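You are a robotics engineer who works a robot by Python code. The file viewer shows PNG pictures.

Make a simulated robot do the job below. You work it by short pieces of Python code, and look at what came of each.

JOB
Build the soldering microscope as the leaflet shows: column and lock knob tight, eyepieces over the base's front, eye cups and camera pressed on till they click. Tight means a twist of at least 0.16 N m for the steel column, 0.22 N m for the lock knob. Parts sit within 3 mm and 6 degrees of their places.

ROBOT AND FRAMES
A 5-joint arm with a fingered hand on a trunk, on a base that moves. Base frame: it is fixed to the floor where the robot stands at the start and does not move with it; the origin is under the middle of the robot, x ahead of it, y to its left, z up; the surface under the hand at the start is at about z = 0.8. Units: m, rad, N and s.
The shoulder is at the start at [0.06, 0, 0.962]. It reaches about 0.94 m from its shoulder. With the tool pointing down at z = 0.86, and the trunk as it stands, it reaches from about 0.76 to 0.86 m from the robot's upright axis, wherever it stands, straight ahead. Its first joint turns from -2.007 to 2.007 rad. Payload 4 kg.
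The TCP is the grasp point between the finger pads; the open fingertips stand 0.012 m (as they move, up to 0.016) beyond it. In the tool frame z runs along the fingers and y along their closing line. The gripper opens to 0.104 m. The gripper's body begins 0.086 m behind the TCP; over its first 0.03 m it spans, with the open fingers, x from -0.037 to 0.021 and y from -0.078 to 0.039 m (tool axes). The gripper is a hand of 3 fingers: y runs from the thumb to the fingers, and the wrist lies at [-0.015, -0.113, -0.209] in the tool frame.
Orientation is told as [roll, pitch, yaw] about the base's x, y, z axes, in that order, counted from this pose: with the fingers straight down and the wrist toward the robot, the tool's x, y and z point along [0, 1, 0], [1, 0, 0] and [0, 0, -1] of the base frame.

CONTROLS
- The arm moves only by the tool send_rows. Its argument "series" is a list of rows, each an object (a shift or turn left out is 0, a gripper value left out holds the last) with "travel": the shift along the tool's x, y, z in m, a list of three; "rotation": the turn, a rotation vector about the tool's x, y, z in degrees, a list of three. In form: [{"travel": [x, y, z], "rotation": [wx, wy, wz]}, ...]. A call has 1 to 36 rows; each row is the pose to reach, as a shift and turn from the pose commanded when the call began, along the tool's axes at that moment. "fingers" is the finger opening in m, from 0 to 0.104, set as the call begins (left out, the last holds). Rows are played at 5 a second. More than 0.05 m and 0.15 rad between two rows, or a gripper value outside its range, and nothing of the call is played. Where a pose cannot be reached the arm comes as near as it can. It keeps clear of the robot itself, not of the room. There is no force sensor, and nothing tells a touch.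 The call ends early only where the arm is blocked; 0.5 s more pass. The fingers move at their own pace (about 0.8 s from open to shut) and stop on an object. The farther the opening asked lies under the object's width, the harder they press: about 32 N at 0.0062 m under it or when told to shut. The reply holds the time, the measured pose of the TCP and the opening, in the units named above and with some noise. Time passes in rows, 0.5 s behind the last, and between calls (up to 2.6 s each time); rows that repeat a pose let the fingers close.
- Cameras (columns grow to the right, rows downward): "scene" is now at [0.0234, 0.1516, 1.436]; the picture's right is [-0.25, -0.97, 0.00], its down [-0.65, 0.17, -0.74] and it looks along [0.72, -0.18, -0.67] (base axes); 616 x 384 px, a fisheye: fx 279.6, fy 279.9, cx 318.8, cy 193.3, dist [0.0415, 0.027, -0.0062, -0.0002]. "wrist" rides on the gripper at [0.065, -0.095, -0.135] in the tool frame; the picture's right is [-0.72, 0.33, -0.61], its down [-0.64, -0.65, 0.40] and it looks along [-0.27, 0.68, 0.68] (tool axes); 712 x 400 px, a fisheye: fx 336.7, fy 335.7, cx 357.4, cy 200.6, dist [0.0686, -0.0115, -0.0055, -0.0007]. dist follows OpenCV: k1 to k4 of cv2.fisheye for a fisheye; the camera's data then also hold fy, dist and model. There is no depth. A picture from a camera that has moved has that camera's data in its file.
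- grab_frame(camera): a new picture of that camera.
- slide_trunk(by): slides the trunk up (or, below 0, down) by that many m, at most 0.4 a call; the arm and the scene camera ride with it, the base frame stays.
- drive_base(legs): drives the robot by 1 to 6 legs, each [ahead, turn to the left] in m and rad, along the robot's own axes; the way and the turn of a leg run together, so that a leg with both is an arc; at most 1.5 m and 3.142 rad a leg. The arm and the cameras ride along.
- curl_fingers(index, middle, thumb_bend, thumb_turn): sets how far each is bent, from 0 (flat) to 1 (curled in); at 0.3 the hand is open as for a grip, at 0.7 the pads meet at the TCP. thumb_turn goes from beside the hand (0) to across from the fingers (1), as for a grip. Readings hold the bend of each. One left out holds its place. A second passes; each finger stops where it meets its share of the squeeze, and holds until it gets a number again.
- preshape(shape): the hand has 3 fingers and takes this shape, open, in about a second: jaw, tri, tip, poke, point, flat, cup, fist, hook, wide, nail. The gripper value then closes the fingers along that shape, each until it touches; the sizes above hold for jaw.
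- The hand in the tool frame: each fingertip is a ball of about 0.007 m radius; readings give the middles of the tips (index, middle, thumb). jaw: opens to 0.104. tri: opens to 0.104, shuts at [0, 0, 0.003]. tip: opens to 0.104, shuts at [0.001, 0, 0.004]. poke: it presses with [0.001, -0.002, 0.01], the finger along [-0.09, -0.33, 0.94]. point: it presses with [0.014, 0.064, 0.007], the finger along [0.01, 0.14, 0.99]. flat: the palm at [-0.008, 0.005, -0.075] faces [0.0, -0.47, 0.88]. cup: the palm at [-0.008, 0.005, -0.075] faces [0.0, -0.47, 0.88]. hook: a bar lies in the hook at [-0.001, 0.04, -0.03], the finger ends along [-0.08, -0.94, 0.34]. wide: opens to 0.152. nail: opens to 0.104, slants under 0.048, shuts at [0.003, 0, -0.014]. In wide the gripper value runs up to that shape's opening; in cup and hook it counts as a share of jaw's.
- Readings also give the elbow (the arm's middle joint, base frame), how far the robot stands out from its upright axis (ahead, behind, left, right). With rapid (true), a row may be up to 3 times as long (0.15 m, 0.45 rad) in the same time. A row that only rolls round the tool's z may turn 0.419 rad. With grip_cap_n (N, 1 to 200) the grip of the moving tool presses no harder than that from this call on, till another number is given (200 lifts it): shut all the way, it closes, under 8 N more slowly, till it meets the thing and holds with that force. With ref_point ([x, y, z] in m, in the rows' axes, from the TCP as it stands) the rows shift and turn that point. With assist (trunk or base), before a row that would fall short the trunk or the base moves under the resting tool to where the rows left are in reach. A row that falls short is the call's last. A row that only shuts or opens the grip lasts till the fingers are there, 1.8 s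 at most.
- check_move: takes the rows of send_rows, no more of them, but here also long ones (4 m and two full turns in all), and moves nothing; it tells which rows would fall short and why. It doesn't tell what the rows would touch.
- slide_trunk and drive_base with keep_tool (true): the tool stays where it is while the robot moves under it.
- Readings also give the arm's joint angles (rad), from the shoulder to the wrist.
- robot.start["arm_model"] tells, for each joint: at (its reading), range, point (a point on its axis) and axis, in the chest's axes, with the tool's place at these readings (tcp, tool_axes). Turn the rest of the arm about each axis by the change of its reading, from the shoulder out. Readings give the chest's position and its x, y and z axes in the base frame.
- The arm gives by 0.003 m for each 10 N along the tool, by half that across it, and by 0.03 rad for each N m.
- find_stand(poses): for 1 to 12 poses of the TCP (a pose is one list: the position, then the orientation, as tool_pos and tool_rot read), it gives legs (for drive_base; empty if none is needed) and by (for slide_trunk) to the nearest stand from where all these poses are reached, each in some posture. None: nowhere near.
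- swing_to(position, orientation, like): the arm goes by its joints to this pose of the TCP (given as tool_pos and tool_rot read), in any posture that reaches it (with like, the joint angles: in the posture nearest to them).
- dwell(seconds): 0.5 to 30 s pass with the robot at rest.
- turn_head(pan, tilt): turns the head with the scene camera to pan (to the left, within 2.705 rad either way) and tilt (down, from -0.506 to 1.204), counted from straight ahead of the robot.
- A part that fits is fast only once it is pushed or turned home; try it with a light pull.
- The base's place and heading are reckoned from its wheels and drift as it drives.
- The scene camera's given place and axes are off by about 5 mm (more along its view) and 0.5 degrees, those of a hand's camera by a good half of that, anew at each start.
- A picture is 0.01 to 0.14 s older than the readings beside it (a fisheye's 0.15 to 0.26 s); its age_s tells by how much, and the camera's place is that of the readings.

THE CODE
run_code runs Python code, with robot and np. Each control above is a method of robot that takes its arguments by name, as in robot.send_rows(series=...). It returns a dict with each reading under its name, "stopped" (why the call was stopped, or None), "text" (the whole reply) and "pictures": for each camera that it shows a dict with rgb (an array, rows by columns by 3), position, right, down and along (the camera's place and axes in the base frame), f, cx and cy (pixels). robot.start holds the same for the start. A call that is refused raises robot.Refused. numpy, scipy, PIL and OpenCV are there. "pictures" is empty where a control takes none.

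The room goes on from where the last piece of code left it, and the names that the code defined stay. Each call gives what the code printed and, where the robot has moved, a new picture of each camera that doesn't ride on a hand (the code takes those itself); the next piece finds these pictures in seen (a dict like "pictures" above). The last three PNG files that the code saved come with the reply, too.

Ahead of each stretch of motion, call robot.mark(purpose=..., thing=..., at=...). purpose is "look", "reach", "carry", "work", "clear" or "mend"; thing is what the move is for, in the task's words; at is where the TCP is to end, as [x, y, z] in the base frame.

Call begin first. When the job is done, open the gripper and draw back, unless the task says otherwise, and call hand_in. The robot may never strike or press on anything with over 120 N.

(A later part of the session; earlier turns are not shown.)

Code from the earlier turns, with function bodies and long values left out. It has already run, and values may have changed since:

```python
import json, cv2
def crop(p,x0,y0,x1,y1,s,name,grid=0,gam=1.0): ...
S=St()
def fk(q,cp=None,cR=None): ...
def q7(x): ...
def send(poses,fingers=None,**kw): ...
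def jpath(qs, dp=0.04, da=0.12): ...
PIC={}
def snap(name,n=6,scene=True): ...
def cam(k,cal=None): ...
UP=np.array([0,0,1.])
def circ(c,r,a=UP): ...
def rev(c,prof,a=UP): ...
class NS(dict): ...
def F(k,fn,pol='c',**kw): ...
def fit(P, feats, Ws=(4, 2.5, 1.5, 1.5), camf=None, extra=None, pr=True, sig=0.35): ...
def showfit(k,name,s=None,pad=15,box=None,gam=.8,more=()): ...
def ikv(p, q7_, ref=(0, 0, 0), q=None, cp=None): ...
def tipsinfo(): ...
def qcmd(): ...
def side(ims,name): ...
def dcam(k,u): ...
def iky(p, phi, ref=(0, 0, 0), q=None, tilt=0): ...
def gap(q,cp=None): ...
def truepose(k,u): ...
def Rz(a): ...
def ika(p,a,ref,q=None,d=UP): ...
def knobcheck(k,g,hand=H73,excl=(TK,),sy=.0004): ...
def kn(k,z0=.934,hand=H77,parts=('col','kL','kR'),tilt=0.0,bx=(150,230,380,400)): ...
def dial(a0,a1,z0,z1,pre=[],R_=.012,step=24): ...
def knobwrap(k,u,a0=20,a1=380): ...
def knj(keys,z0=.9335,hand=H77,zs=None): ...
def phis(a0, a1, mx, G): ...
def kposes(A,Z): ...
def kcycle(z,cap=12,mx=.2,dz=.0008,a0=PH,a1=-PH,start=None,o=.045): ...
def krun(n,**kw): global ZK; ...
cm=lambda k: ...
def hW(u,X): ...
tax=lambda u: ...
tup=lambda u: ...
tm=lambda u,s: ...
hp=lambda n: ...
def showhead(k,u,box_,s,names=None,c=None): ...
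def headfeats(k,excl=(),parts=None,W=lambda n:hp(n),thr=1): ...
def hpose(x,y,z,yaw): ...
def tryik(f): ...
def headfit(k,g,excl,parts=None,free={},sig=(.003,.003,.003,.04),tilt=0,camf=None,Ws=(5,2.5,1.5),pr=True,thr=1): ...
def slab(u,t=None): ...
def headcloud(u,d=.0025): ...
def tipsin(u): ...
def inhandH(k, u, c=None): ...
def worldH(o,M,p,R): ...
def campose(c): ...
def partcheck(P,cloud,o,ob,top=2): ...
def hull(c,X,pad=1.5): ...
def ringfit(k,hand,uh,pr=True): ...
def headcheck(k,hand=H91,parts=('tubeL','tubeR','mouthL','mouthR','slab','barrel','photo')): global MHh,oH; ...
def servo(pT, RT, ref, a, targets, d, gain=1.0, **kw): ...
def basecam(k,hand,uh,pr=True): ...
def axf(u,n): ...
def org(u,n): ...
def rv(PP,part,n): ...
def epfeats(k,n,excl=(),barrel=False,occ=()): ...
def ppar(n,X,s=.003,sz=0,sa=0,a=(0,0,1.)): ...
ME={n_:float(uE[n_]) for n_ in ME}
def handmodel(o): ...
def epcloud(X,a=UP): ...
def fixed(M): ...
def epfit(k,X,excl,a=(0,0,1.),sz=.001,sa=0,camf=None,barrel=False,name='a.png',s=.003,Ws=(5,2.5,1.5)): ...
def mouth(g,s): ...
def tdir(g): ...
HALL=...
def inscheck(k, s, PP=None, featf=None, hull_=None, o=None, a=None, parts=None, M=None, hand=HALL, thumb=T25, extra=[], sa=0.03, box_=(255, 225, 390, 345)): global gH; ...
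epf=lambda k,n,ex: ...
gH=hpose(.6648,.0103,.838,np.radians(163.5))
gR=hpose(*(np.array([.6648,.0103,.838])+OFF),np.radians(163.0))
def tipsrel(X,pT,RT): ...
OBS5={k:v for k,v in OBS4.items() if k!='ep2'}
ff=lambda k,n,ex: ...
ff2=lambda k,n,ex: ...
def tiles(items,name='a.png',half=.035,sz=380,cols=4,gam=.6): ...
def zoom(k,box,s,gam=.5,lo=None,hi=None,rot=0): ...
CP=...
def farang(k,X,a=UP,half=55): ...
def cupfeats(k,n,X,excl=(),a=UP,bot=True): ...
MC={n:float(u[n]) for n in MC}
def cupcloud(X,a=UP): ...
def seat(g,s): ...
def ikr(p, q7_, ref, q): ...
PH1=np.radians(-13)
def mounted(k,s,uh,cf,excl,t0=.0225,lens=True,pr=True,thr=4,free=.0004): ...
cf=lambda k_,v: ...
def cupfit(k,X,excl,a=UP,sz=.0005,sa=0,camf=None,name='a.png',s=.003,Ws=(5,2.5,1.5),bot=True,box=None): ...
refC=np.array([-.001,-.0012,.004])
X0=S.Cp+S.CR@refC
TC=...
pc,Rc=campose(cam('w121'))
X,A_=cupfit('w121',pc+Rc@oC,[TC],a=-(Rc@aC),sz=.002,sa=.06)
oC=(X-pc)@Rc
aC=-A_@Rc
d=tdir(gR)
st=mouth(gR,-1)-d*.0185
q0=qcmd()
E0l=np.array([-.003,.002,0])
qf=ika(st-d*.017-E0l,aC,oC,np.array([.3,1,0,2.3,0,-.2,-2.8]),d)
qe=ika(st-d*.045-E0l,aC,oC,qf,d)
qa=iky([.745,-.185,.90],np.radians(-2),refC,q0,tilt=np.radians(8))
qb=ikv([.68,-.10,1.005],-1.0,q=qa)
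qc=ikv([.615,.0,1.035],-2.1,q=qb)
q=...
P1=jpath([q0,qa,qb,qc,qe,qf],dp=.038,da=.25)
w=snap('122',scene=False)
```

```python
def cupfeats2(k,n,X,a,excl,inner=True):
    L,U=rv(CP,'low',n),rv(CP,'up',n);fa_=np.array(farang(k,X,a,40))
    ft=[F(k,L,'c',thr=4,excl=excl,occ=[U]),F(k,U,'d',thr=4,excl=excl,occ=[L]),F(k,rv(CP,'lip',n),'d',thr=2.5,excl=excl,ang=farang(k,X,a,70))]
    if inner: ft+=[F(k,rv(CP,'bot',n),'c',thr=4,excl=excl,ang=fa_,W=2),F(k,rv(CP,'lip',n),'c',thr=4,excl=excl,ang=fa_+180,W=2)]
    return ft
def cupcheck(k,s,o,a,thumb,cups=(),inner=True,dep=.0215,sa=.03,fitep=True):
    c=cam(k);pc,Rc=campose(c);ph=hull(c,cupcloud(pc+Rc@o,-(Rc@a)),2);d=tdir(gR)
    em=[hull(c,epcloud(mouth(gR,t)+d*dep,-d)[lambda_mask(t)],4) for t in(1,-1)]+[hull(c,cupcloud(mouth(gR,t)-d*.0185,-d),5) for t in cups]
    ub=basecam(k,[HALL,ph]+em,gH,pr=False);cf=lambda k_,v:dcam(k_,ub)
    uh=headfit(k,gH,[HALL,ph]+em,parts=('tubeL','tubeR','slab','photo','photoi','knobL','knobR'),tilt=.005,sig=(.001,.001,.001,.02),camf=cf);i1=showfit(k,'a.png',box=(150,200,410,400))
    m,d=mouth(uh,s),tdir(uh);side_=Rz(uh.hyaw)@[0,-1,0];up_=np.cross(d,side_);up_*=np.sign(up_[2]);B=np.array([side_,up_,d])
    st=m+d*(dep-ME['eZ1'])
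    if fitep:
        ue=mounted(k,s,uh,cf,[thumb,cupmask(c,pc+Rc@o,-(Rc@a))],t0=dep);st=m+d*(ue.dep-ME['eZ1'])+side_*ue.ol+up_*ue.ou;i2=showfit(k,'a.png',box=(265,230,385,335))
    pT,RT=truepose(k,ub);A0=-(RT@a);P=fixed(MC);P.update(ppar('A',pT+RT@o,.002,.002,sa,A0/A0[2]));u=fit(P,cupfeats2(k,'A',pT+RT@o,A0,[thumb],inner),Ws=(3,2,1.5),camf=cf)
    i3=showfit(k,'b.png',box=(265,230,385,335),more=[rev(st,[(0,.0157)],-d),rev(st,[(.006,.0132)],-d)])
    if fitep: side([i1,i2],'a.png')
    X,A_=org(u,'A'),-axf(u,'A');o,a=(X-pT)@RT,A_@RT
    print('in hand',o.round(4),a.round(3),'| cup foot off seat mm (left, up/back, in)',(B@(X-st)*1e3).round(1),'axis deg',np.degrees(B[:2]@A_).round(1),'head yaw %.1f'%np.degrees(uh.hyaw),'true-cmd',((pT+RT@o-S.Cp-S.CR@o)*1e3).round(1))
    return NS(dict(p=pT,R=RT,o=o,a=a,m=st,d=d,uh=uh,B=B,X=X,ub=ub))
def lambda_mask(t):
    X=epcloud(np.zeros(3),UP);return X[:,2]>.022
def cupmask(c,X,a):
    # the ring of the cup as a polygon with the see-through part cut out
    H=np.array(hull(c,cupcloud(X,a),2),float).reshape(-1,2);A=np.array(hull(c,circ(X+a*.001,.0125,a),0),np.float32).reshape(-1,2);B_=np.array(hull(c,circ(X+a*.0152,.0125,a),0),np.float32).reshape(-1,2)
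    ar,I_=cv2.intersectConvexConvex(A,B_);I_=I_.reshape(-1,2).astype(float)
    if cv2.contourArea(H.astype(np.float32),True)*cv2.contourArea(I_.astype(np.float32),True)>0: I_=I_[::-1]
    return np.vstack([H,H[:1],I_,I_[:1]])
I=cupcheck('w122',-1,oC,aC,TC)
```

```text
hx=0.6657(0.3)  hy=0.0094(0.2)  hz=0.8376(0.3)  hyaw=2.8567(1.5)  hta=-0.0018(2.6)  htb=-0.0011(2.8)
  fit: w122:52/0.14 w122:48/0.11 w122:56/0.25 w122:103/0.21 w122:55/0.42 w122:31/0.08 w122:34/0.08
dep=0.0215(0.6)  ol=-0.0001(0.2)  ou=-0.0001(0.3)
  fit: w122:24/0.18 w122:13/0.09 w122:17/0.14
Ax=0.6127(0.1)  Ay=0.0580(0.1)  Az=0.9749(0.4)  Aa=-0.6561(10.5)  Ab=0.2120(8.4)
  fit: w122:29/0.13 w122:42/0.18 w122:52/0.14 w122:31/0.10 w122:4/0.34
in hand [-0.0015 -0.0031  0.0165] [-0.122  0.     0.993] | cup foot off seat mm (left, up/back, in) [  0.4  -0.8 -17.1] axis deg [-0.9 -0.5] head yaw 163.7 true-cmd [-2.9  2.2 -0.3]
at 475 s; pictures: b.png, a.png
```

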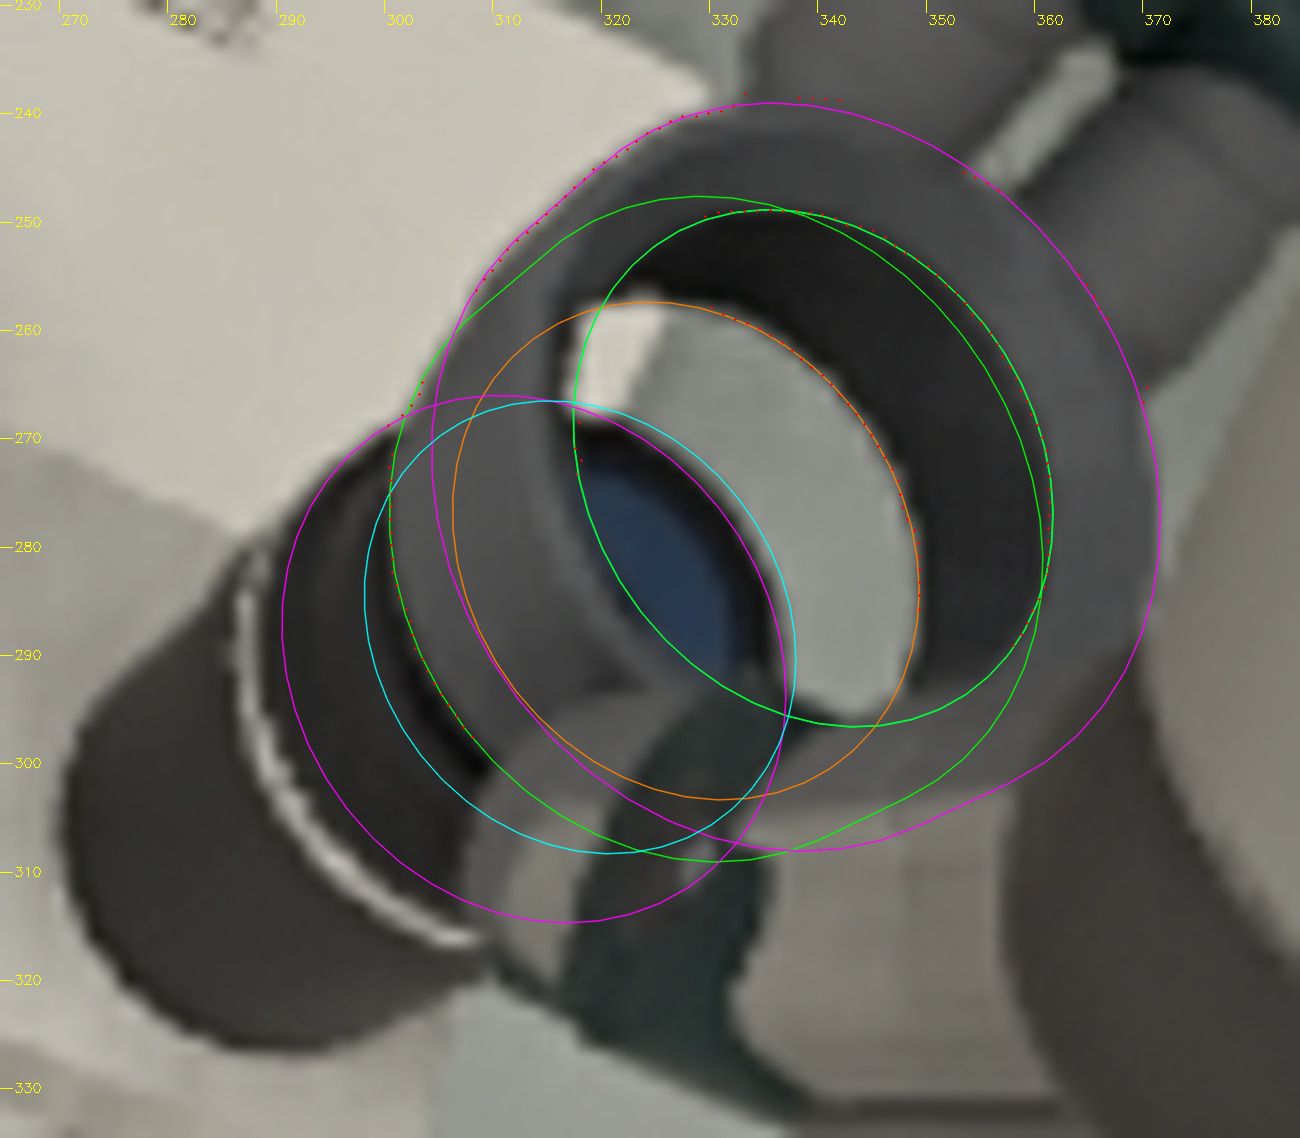

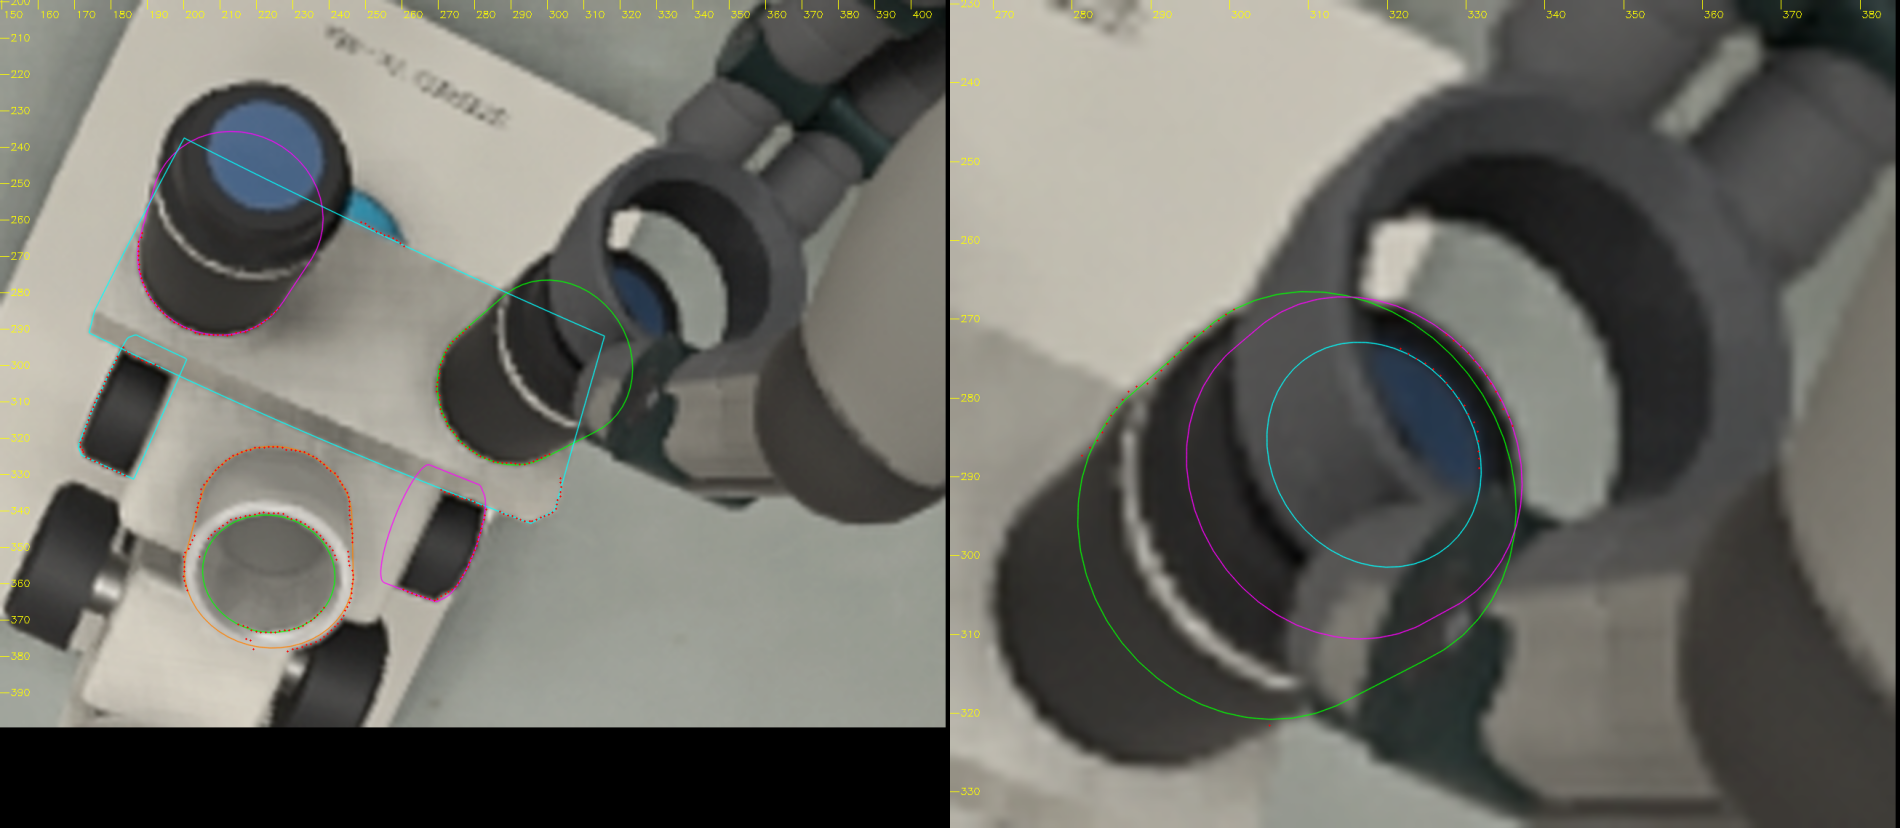

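```python
oC,aC=I.o.copy(),I.a.copy();I0=I
r=servo(I.p,I.R,oC,aC,[I.m+I.d*t for t in (-.012,-.008,-.0055,-.003,-.001,-.001)],I.d,grip_cap_n=12)
w=snap('123',scene=False);tipsinfo();I=cupcheck('w123',-1,oC,aC,TC)
```

```text
t 476.8 stop None pos [0.6114, 0.0587, 0.9741] rpy [0.016, 0.605, 2.664] open 0.0288 bend [0.6, 0.61, 0.57, 1.0] q [0.201, 0.909, 0.0, 2.34, 0.0, -0.065, -2.843] chest [0.254, 0.1404, 1.3899] xyh [0.2531, 0.1411, 0.014]
  err mm [-2.3  1.7 -0.3] deg [-0.04  0.1   0.03]
t 476.8 bend [0.6, 0.61, 0.57, 1.0] open 0.0288 tips [[0.0057, 0.0196, 0.0038], [-0.0105, 0.0185, 0.004], [0.0002, -0.0248, 0.0027]] h [ 0.0134  0.0124 -0.0214] v [ 0.0148  0.0143 -0.0128]
hx=0.6661(0.3)  hy=0.0098(0.2)  hz=0.8382(0.2)  hyaw=2.8553(1.3)  hta=0.0021(2.3)  htb=-0.0000(2.6)
  fit: w123:58/0.16 w123:60/0.10 w123:51/0.26 w123:103/0.17 w123:61/0.31 w123:34/0.15 w123:37/0.05
dep=0.0208(0.5)  ol=-0.0002(0.2)  ou=-0.0003(0.3)
  fit: w123:11/0.27 w123:0/0.00 w123:42/0.12
Ax=0.6213(0.1)  Ay=0.0544(0.3)  Az=0.9656(0.7)  Aa=-0.6249(13.5)  Ab=0.1551(12.1)
  fit: w123:15/0.60 w123:42/0.36 w123:49/0.16 w123:4/0.25 w123:19/0.27
in hand [-0.001  -0.0039  0.0152] [-0.136  0.042  0.99 ] | cup foot off seat mm (left, up/back, in) [-0.7  0.7 -3.1] axis deg [ 1.3 -2.2] head yaw 163.6 true-cmd [-3.2  2.1  1.4]
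at 477 s; pictures: scene, w.png, b.png, a.png
```

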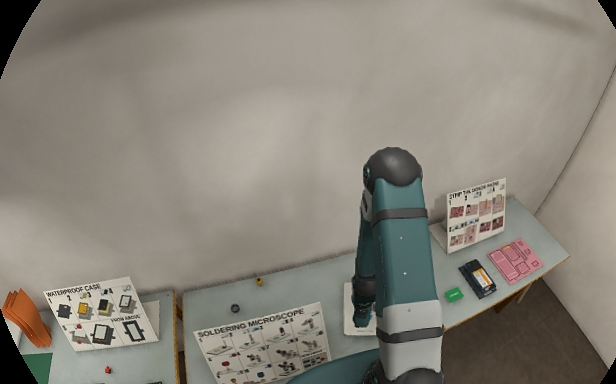

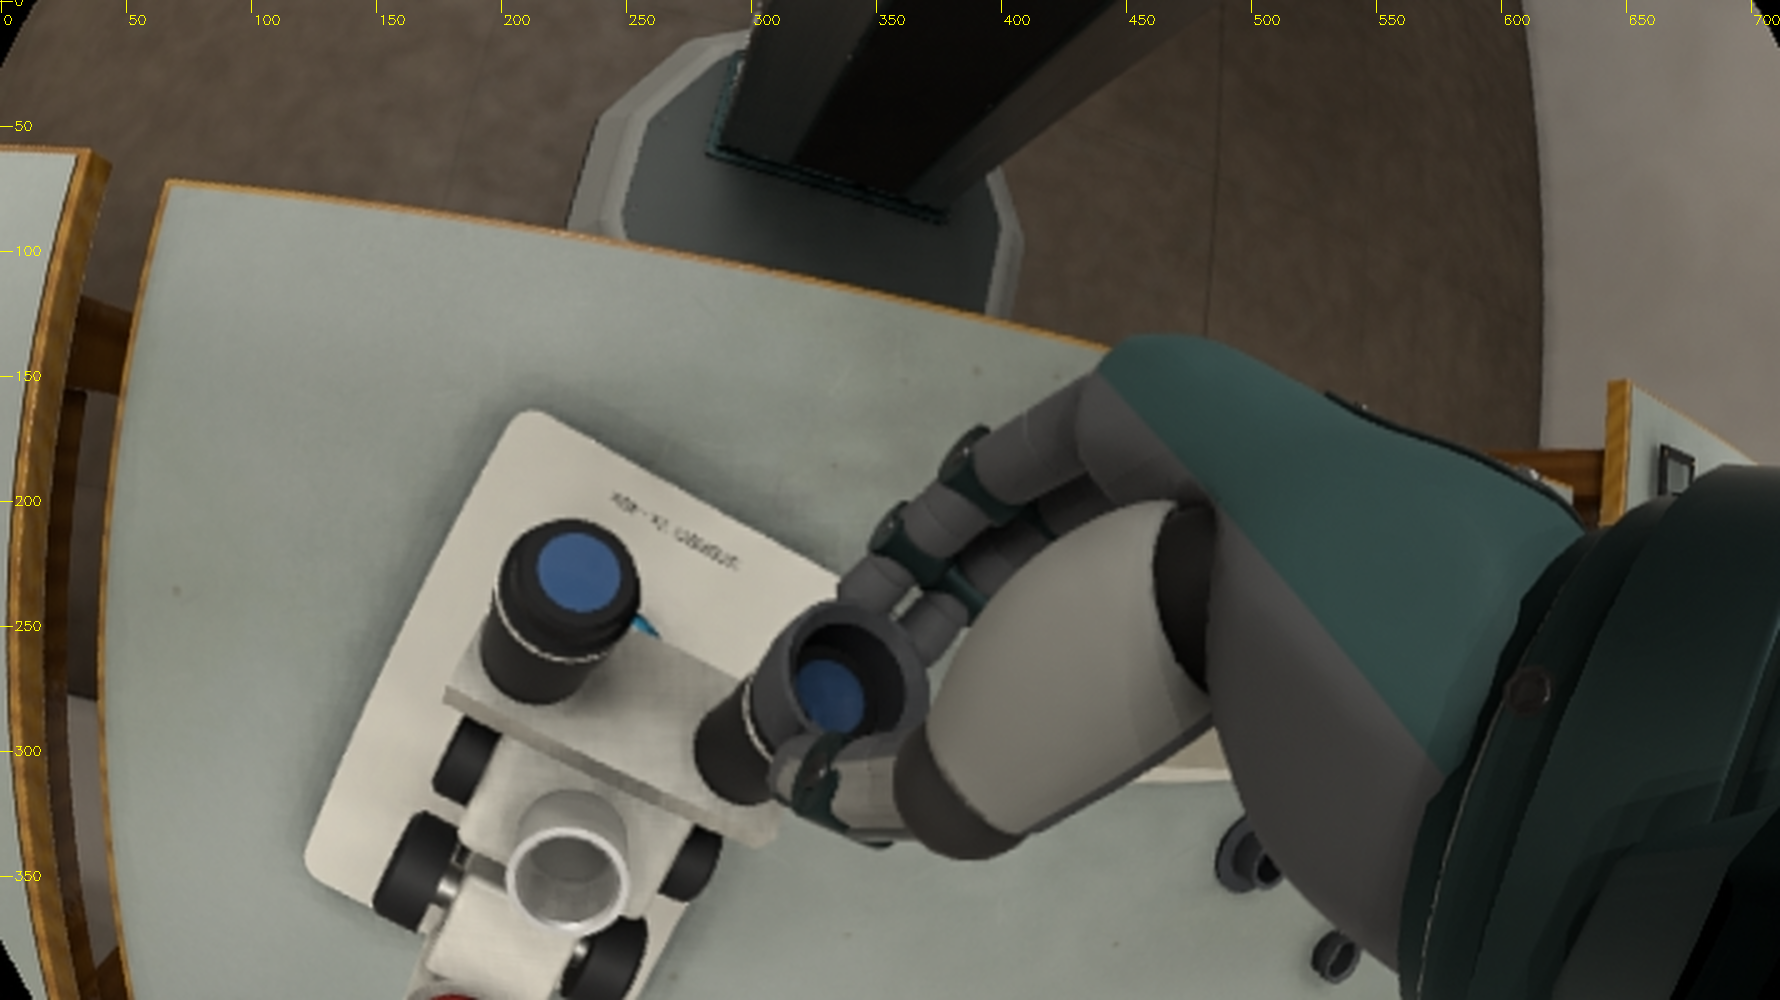

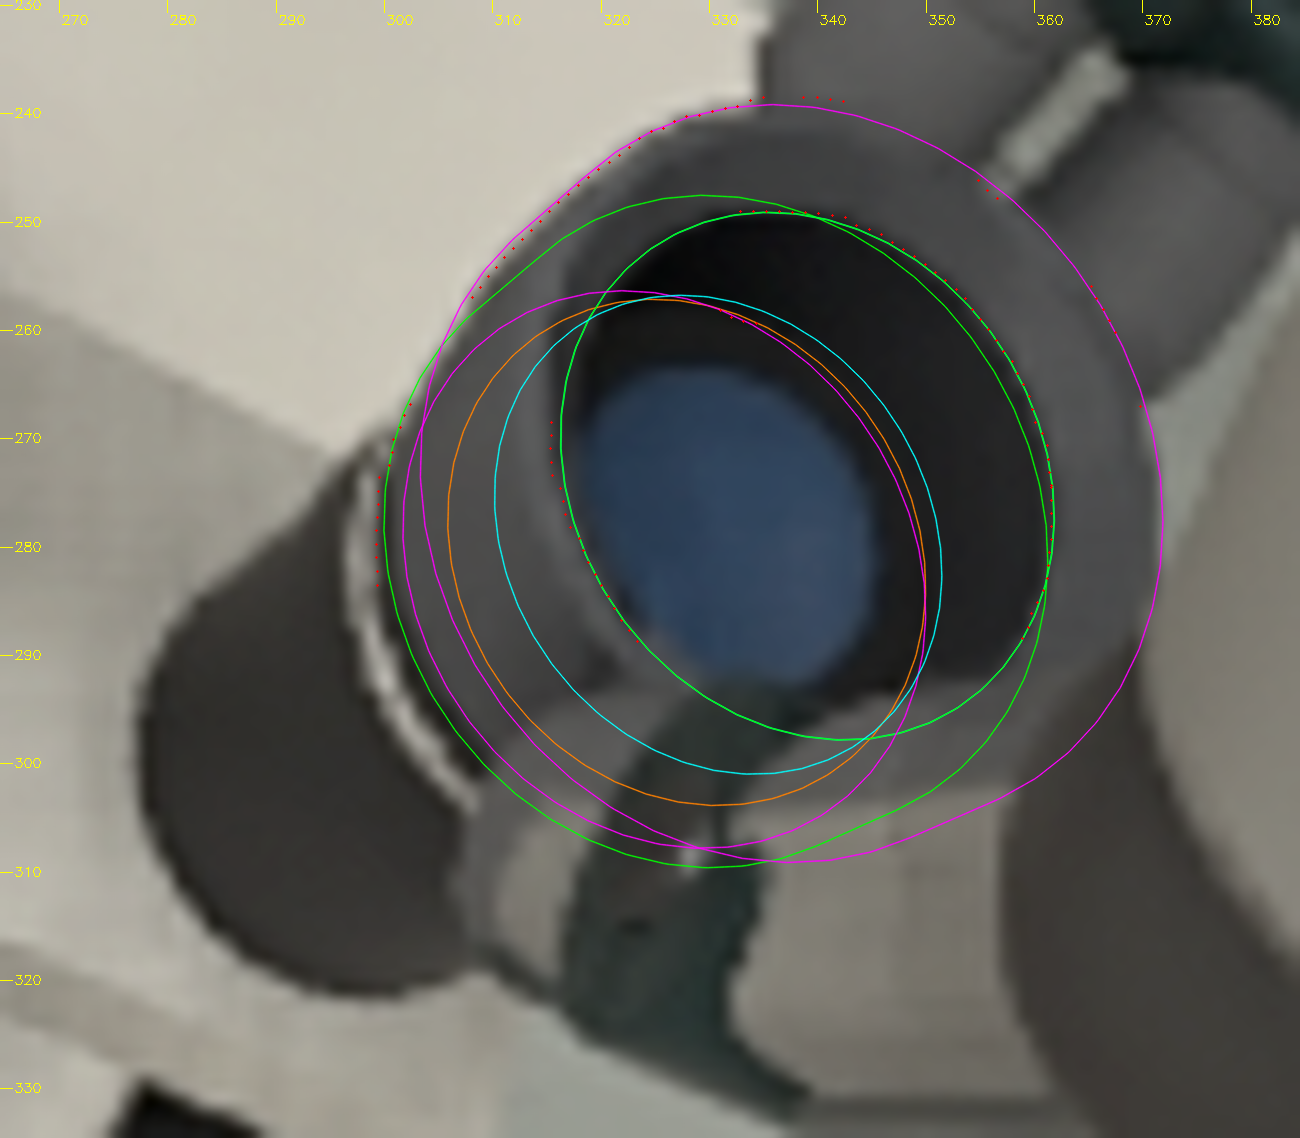

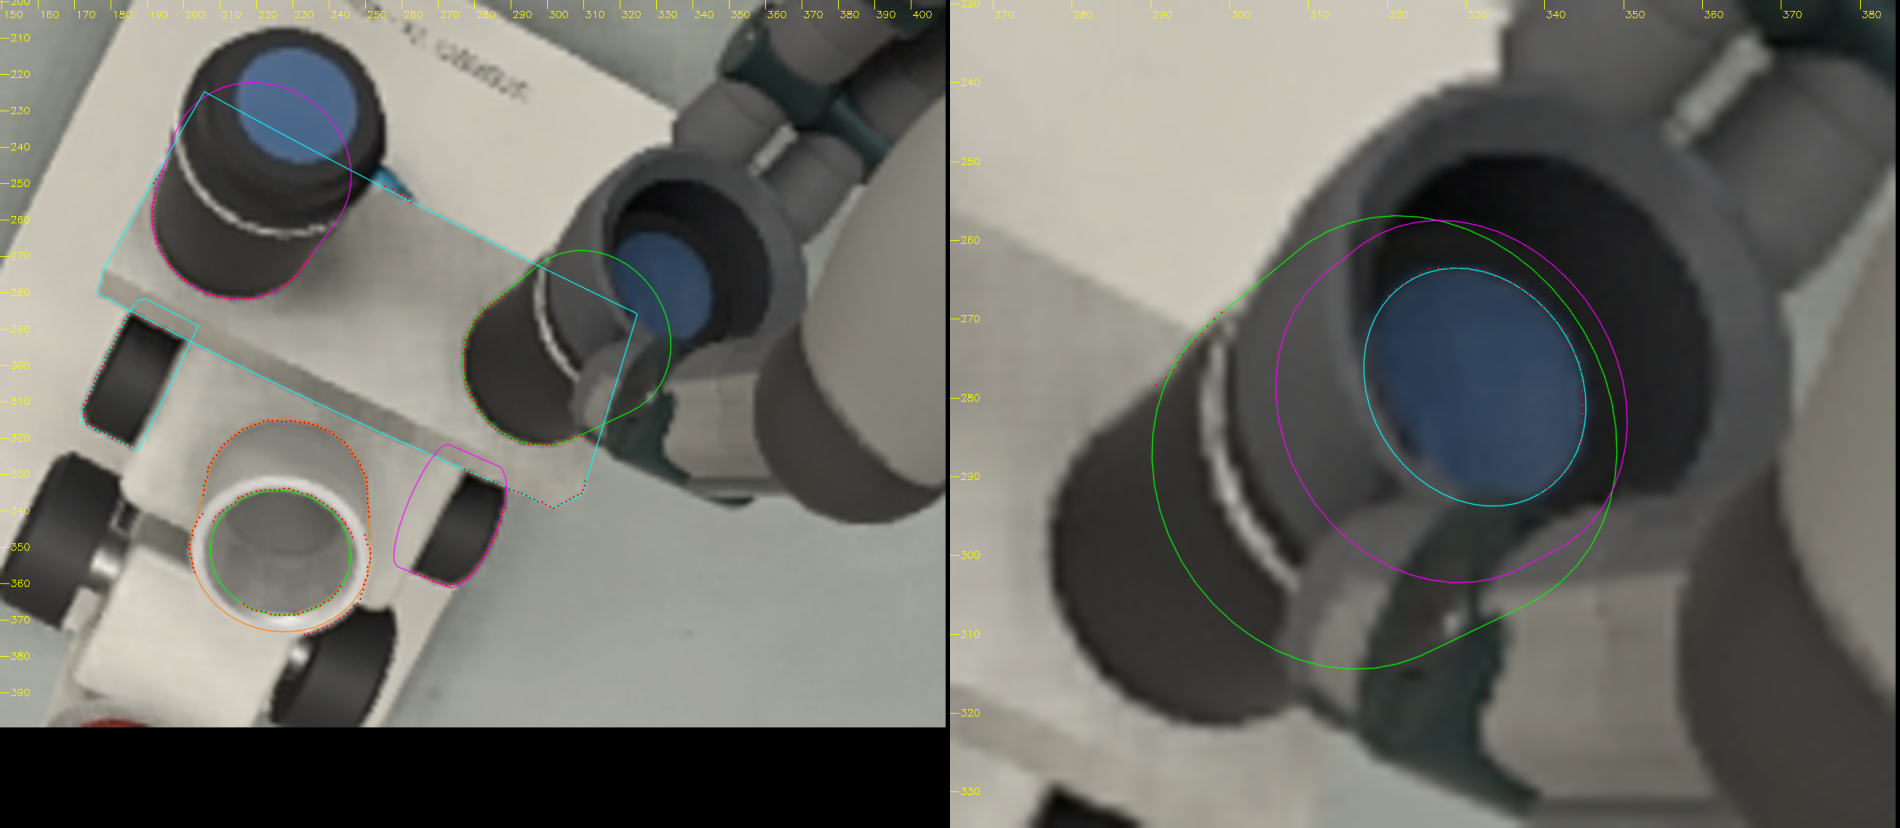

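```python
print(np.abs(PIC['w122']['rgb'].astype(float)-PIC['w123']['rgb'])[240:250,322:345].mean())
print((I.B@(I.p+I.R@oC-I.m)*1e3).round(1),(I.B@(I.p+I.R@oC-(mouth(I.uh,-1)+I.d*(.0215-ME['eZ1'])))*1e3).round(1))
robot.mark(purpose='work',thing='eye cup 1',at=[float(x) for x in I.m-I.R@oC])
st=mouth(I.uh,-1)+I.d*(.0215-ME['eZ1']);X1=I.p+I.R@oC
CMD0=(S.Cp.copy(),S.CR.copy());q0=qcmd();Xc=S.Cp+S.CR@oC;dC=S.CR@aC
def along(t,lat=0,up=0): return fk(ika(Xc+I.d*t+I.B[0]*lat+I.B[1]*up,aC,oC,q0,dC))
r=send([along(.002),along(.0042,-.0005),along(.0065,-.001),along(.0065,-.001)],grip_cap_n=15)
w=snap('124',scene=False);tipsinfo();I1=cupcheck('w124',-1,oC,aC,TC,inner=False)
```

```text
2.8942028985507244
[-0.2 -0.  -1.6] [-0.4 -0.3 -2.3]
t 477.9 stop None pos [0.6136, 0.0579, 0.9719] rpy [0.016, 0.605, 2.664] open 0.028 bend [0.61, 0.62, 0.56, 1.0] q [0.204, 0.92, 0.0, 2.328, 0.0, -0.063, -2.847] chest [0.2531, 0.1409, 1.39] xyh [0.2531, 0.1411, 0.014]
  err mm [-3.4  2.9  2.8] deg [-0.05  0.11  0.04]
t 477.9 bend [0.61, 0.62, 0.56, 1.0] open 0.028 tips [[0.0064, 0.0185, 0.004], [-0.0116, 0.0178, 0.0043], [0.0002, -0.0248, 0.0027]] h [ 0.0124  0.0116 -0.0214] v [ 0.0143  0.0141 -0.0128]
hx=0.6659(0.3)  hy=0.0096(0.2)  hz=0.8377(0.2)  hyaw=2.8552(1.3)  hta=0.0001(2.4)  htb=-0.0011(2.6)
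  fit: w124:56/0.12 w124:58/0.10 w124:50/0.22 w124:104/0.21 w124:61/0.33 w124:34/0.18 w124:37/0.08
dep=0.0213(0.6)  ol=-0.0002(0.2)  ou=-0.0002(0.3)
  fit: w124:7/0.27 w124:0/0.00 w124:28/0.18
Ax=0.6229(0.1)  Ay=0.0537(0.2)  Az=0.9634(0.6)  Aa=-0.6637(20.9)  Ab=0.1966(19.8)
  fit: w124:26/0.31 w124:39/0.15 w124:49/0.08
in hand [-0.0014 -0.0043  0.0137] [-0.117  0.006  0.993] | cup foot off seat mm (left, up/back, in) [-0.9  1.4 -1.1] axis deg [-0.1 -0.3] head yaw 163.6 true-cmd [-4.7  2.8  3.2]
at 478 s; pictures: scene, w.png, b.png, a.png
```

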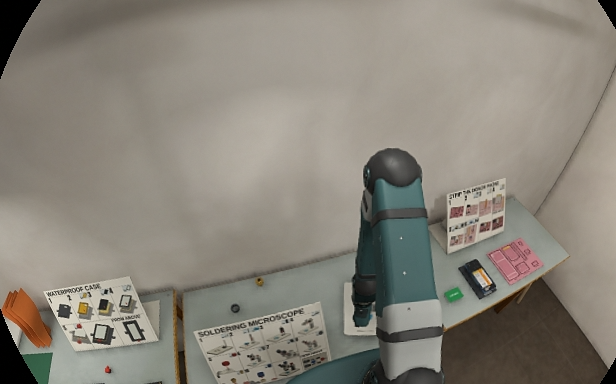

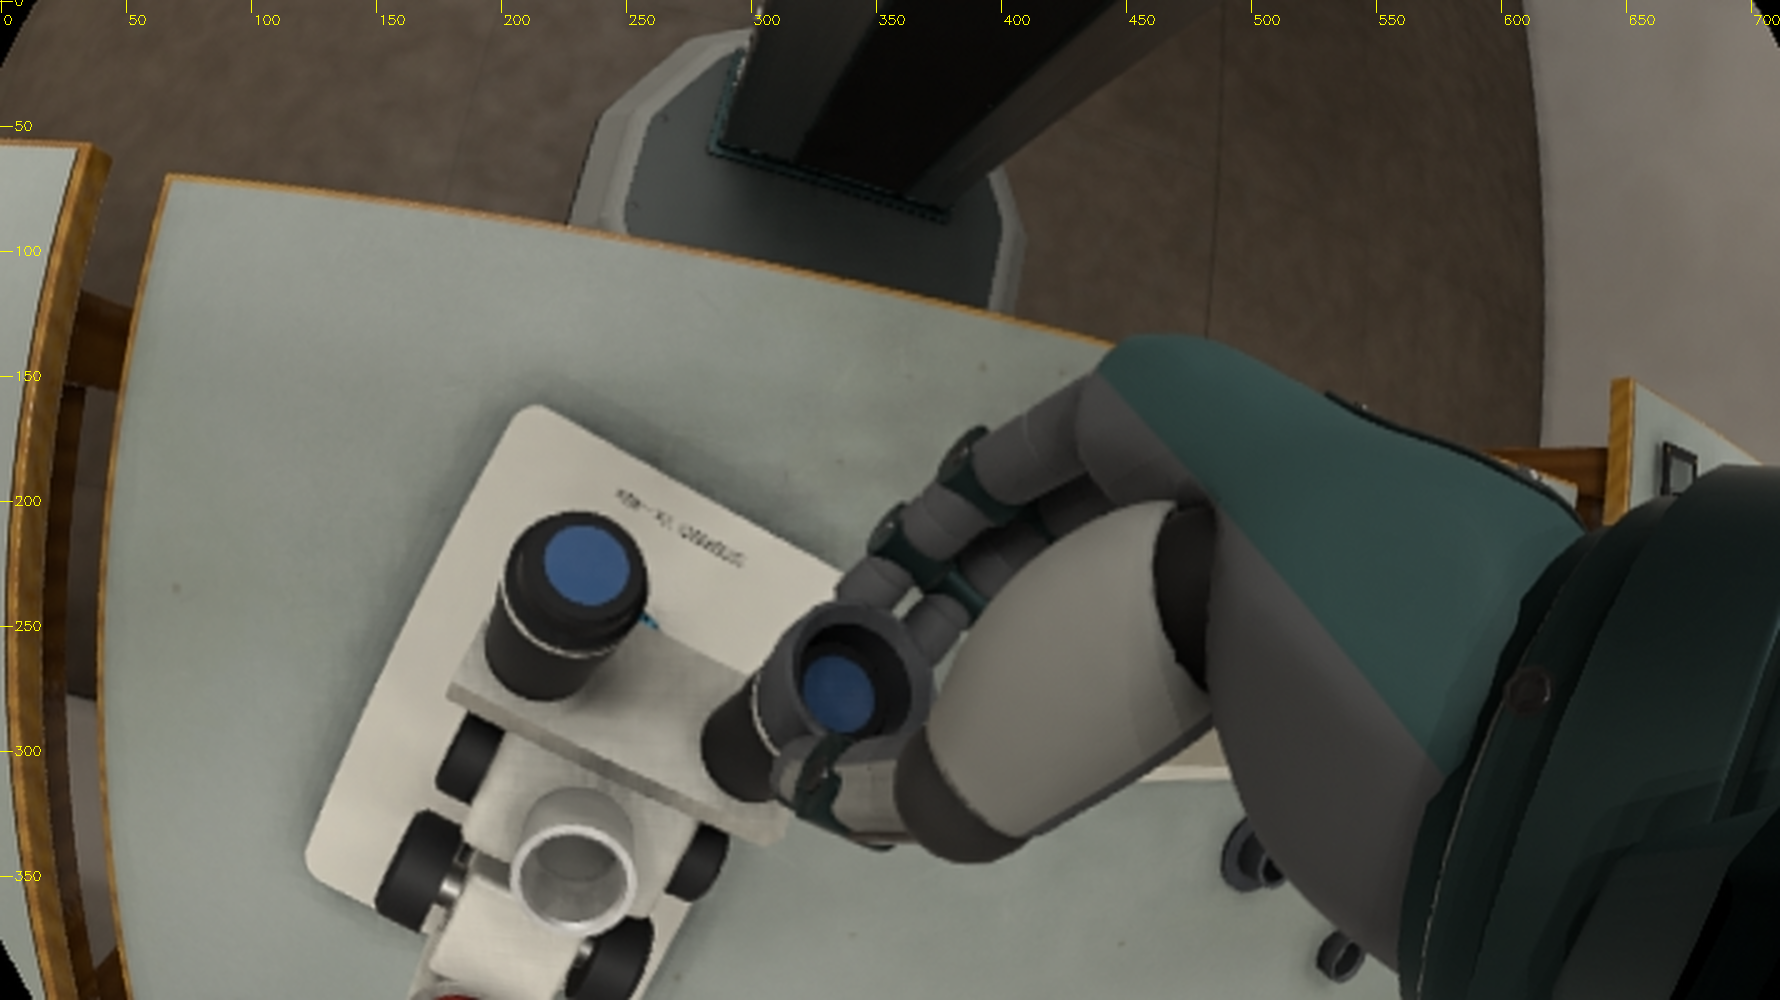

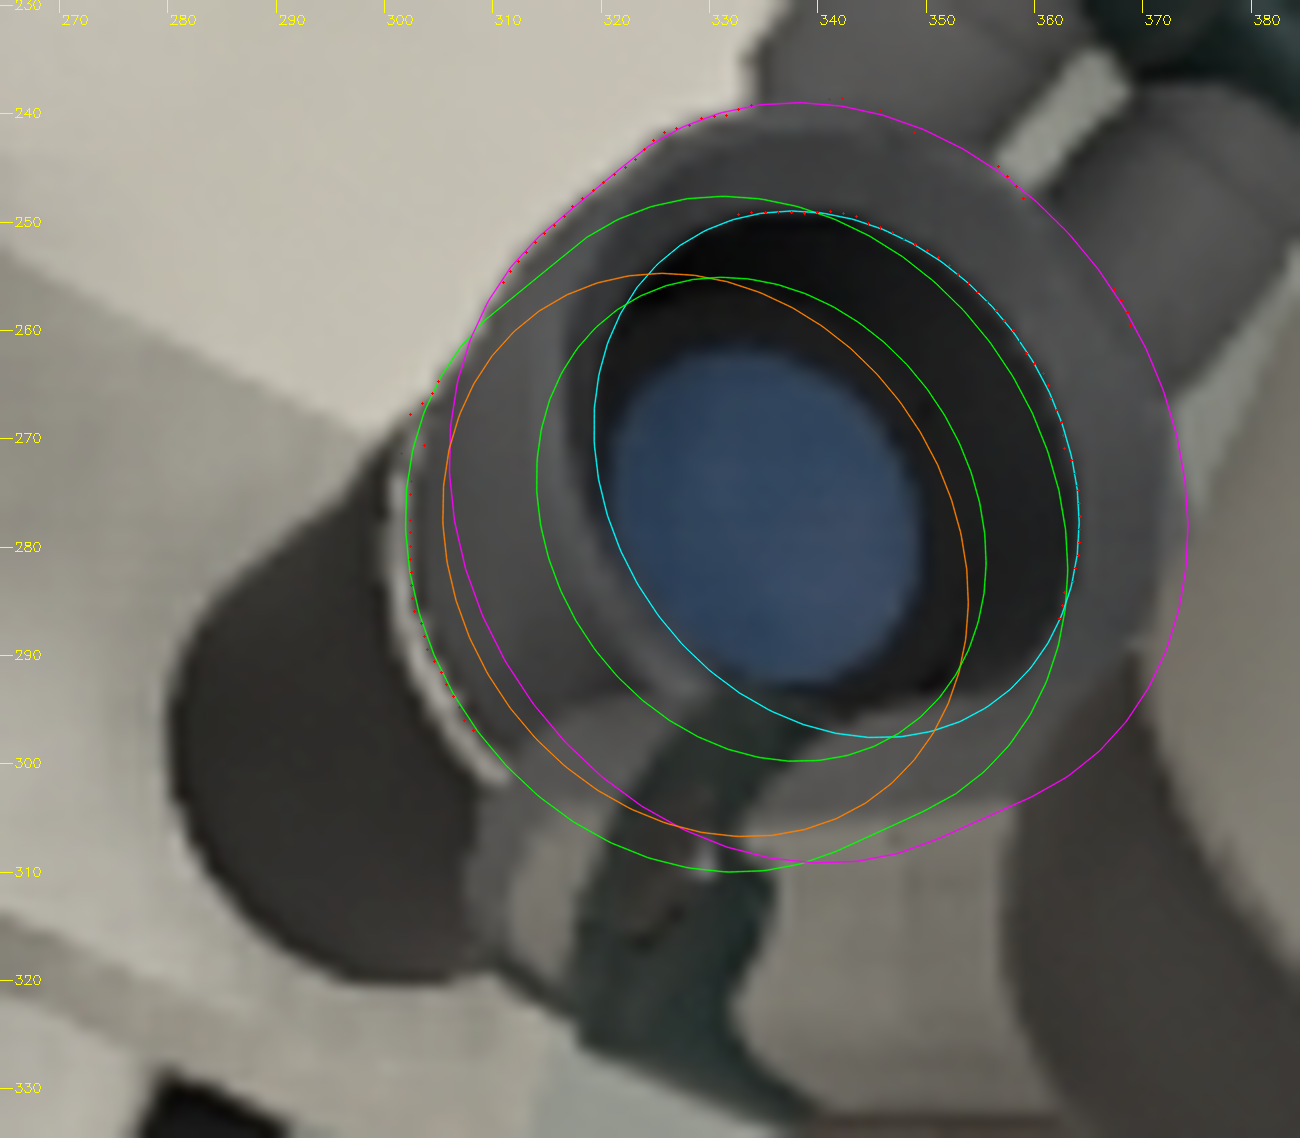

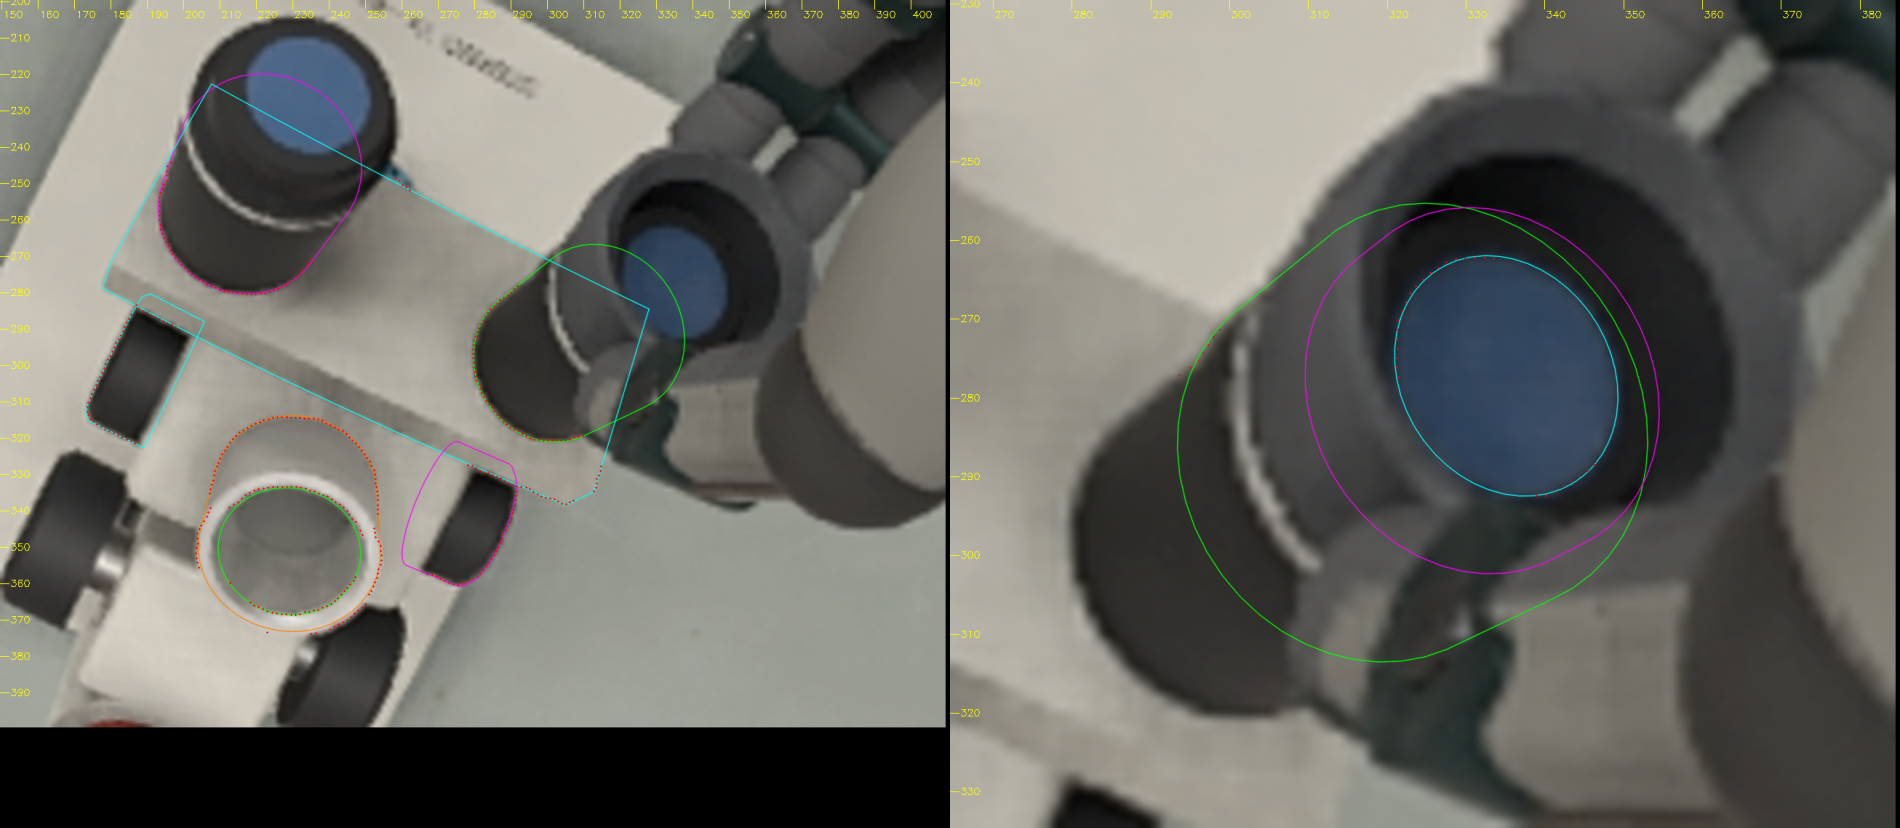

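```python
r=send([along(.0085,-.0012),along(.0085,-.0012),along(.005,-.0005),along(.002),along(-.0008),along(-.0008)])
w=snap('125',scene=False);tipsinfo();I2=cupcheck('w125',-1,oC+aC*-.0015,aC,TC,inner=False,dep=.020)
```

```text
t 479.8 stop None pos [0.6108, 0.058, 0.9754] rpy [0.016, 0.605, 2.662] open 0.028 bend [0.6, 0.61, 0.57, 1.0] q [0.201, 0.911, 0.0, 2.342, 0.0, -0.068, -2.845] chest [0.2538, 0.1408, 1.3902] xyh [0.2532, 0.1411, 0.014]
  err mm [-2.5  0.9  0.3] deg [-0.04  0.1  -0.08]
t 479.8 bend [0.6, 0.61, 0.57, 1.0] open 0.028 tips [[0.006, 0.0202, 0.0041], [-0.011, 0.0186, 0.0043], [0.0002, -0.0248, 0.0027]] h [ 0.0137  0.0123 -0.0214] v [ 0.0154  0.0146 -0.0128]
hx=0.6658(0.3)  hy=0.0096(0.2)  hz=0.8378(0.2)  hyaw=2.8561(1.3)  hta=0.0024(2.4)  htb=-0.0018(2.6)
  fit: w125:61/0.16 w125:57/0.13 w125:49/0.20 w125:105/0.27 w125:66/0.38 w125:34/0.15 w125:37/0.06
dep=0.0183(0.5)  ol=-0.0005(0.2)  ou=-0.0007(0.3)
  fit: w125:12/0.63 w125:0/0.00 w125:31/0.15
Ax=0.6204(0.1)  Ay=0.0536(0.2)  Az=0.9655(0.5)  Aa=-0.6611(20.8)  Ab=0.1937(19.9)
  fit: w125:24/0.29 w125:42/0.19 w125:52/0.16
in hand [-0.0007 -0.004   0.014 ] [-0.117  0.009  0.993] | cup foot off seat mm (left, up/back, in) [-0.9  1.1 -0.9] axis deg [ 0.  -0.5] head yaw 163.6 true-cmd [-3.1  1.3 -0.4]
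at 480 s; pictures: scene, w.png, b.png, a.png
```

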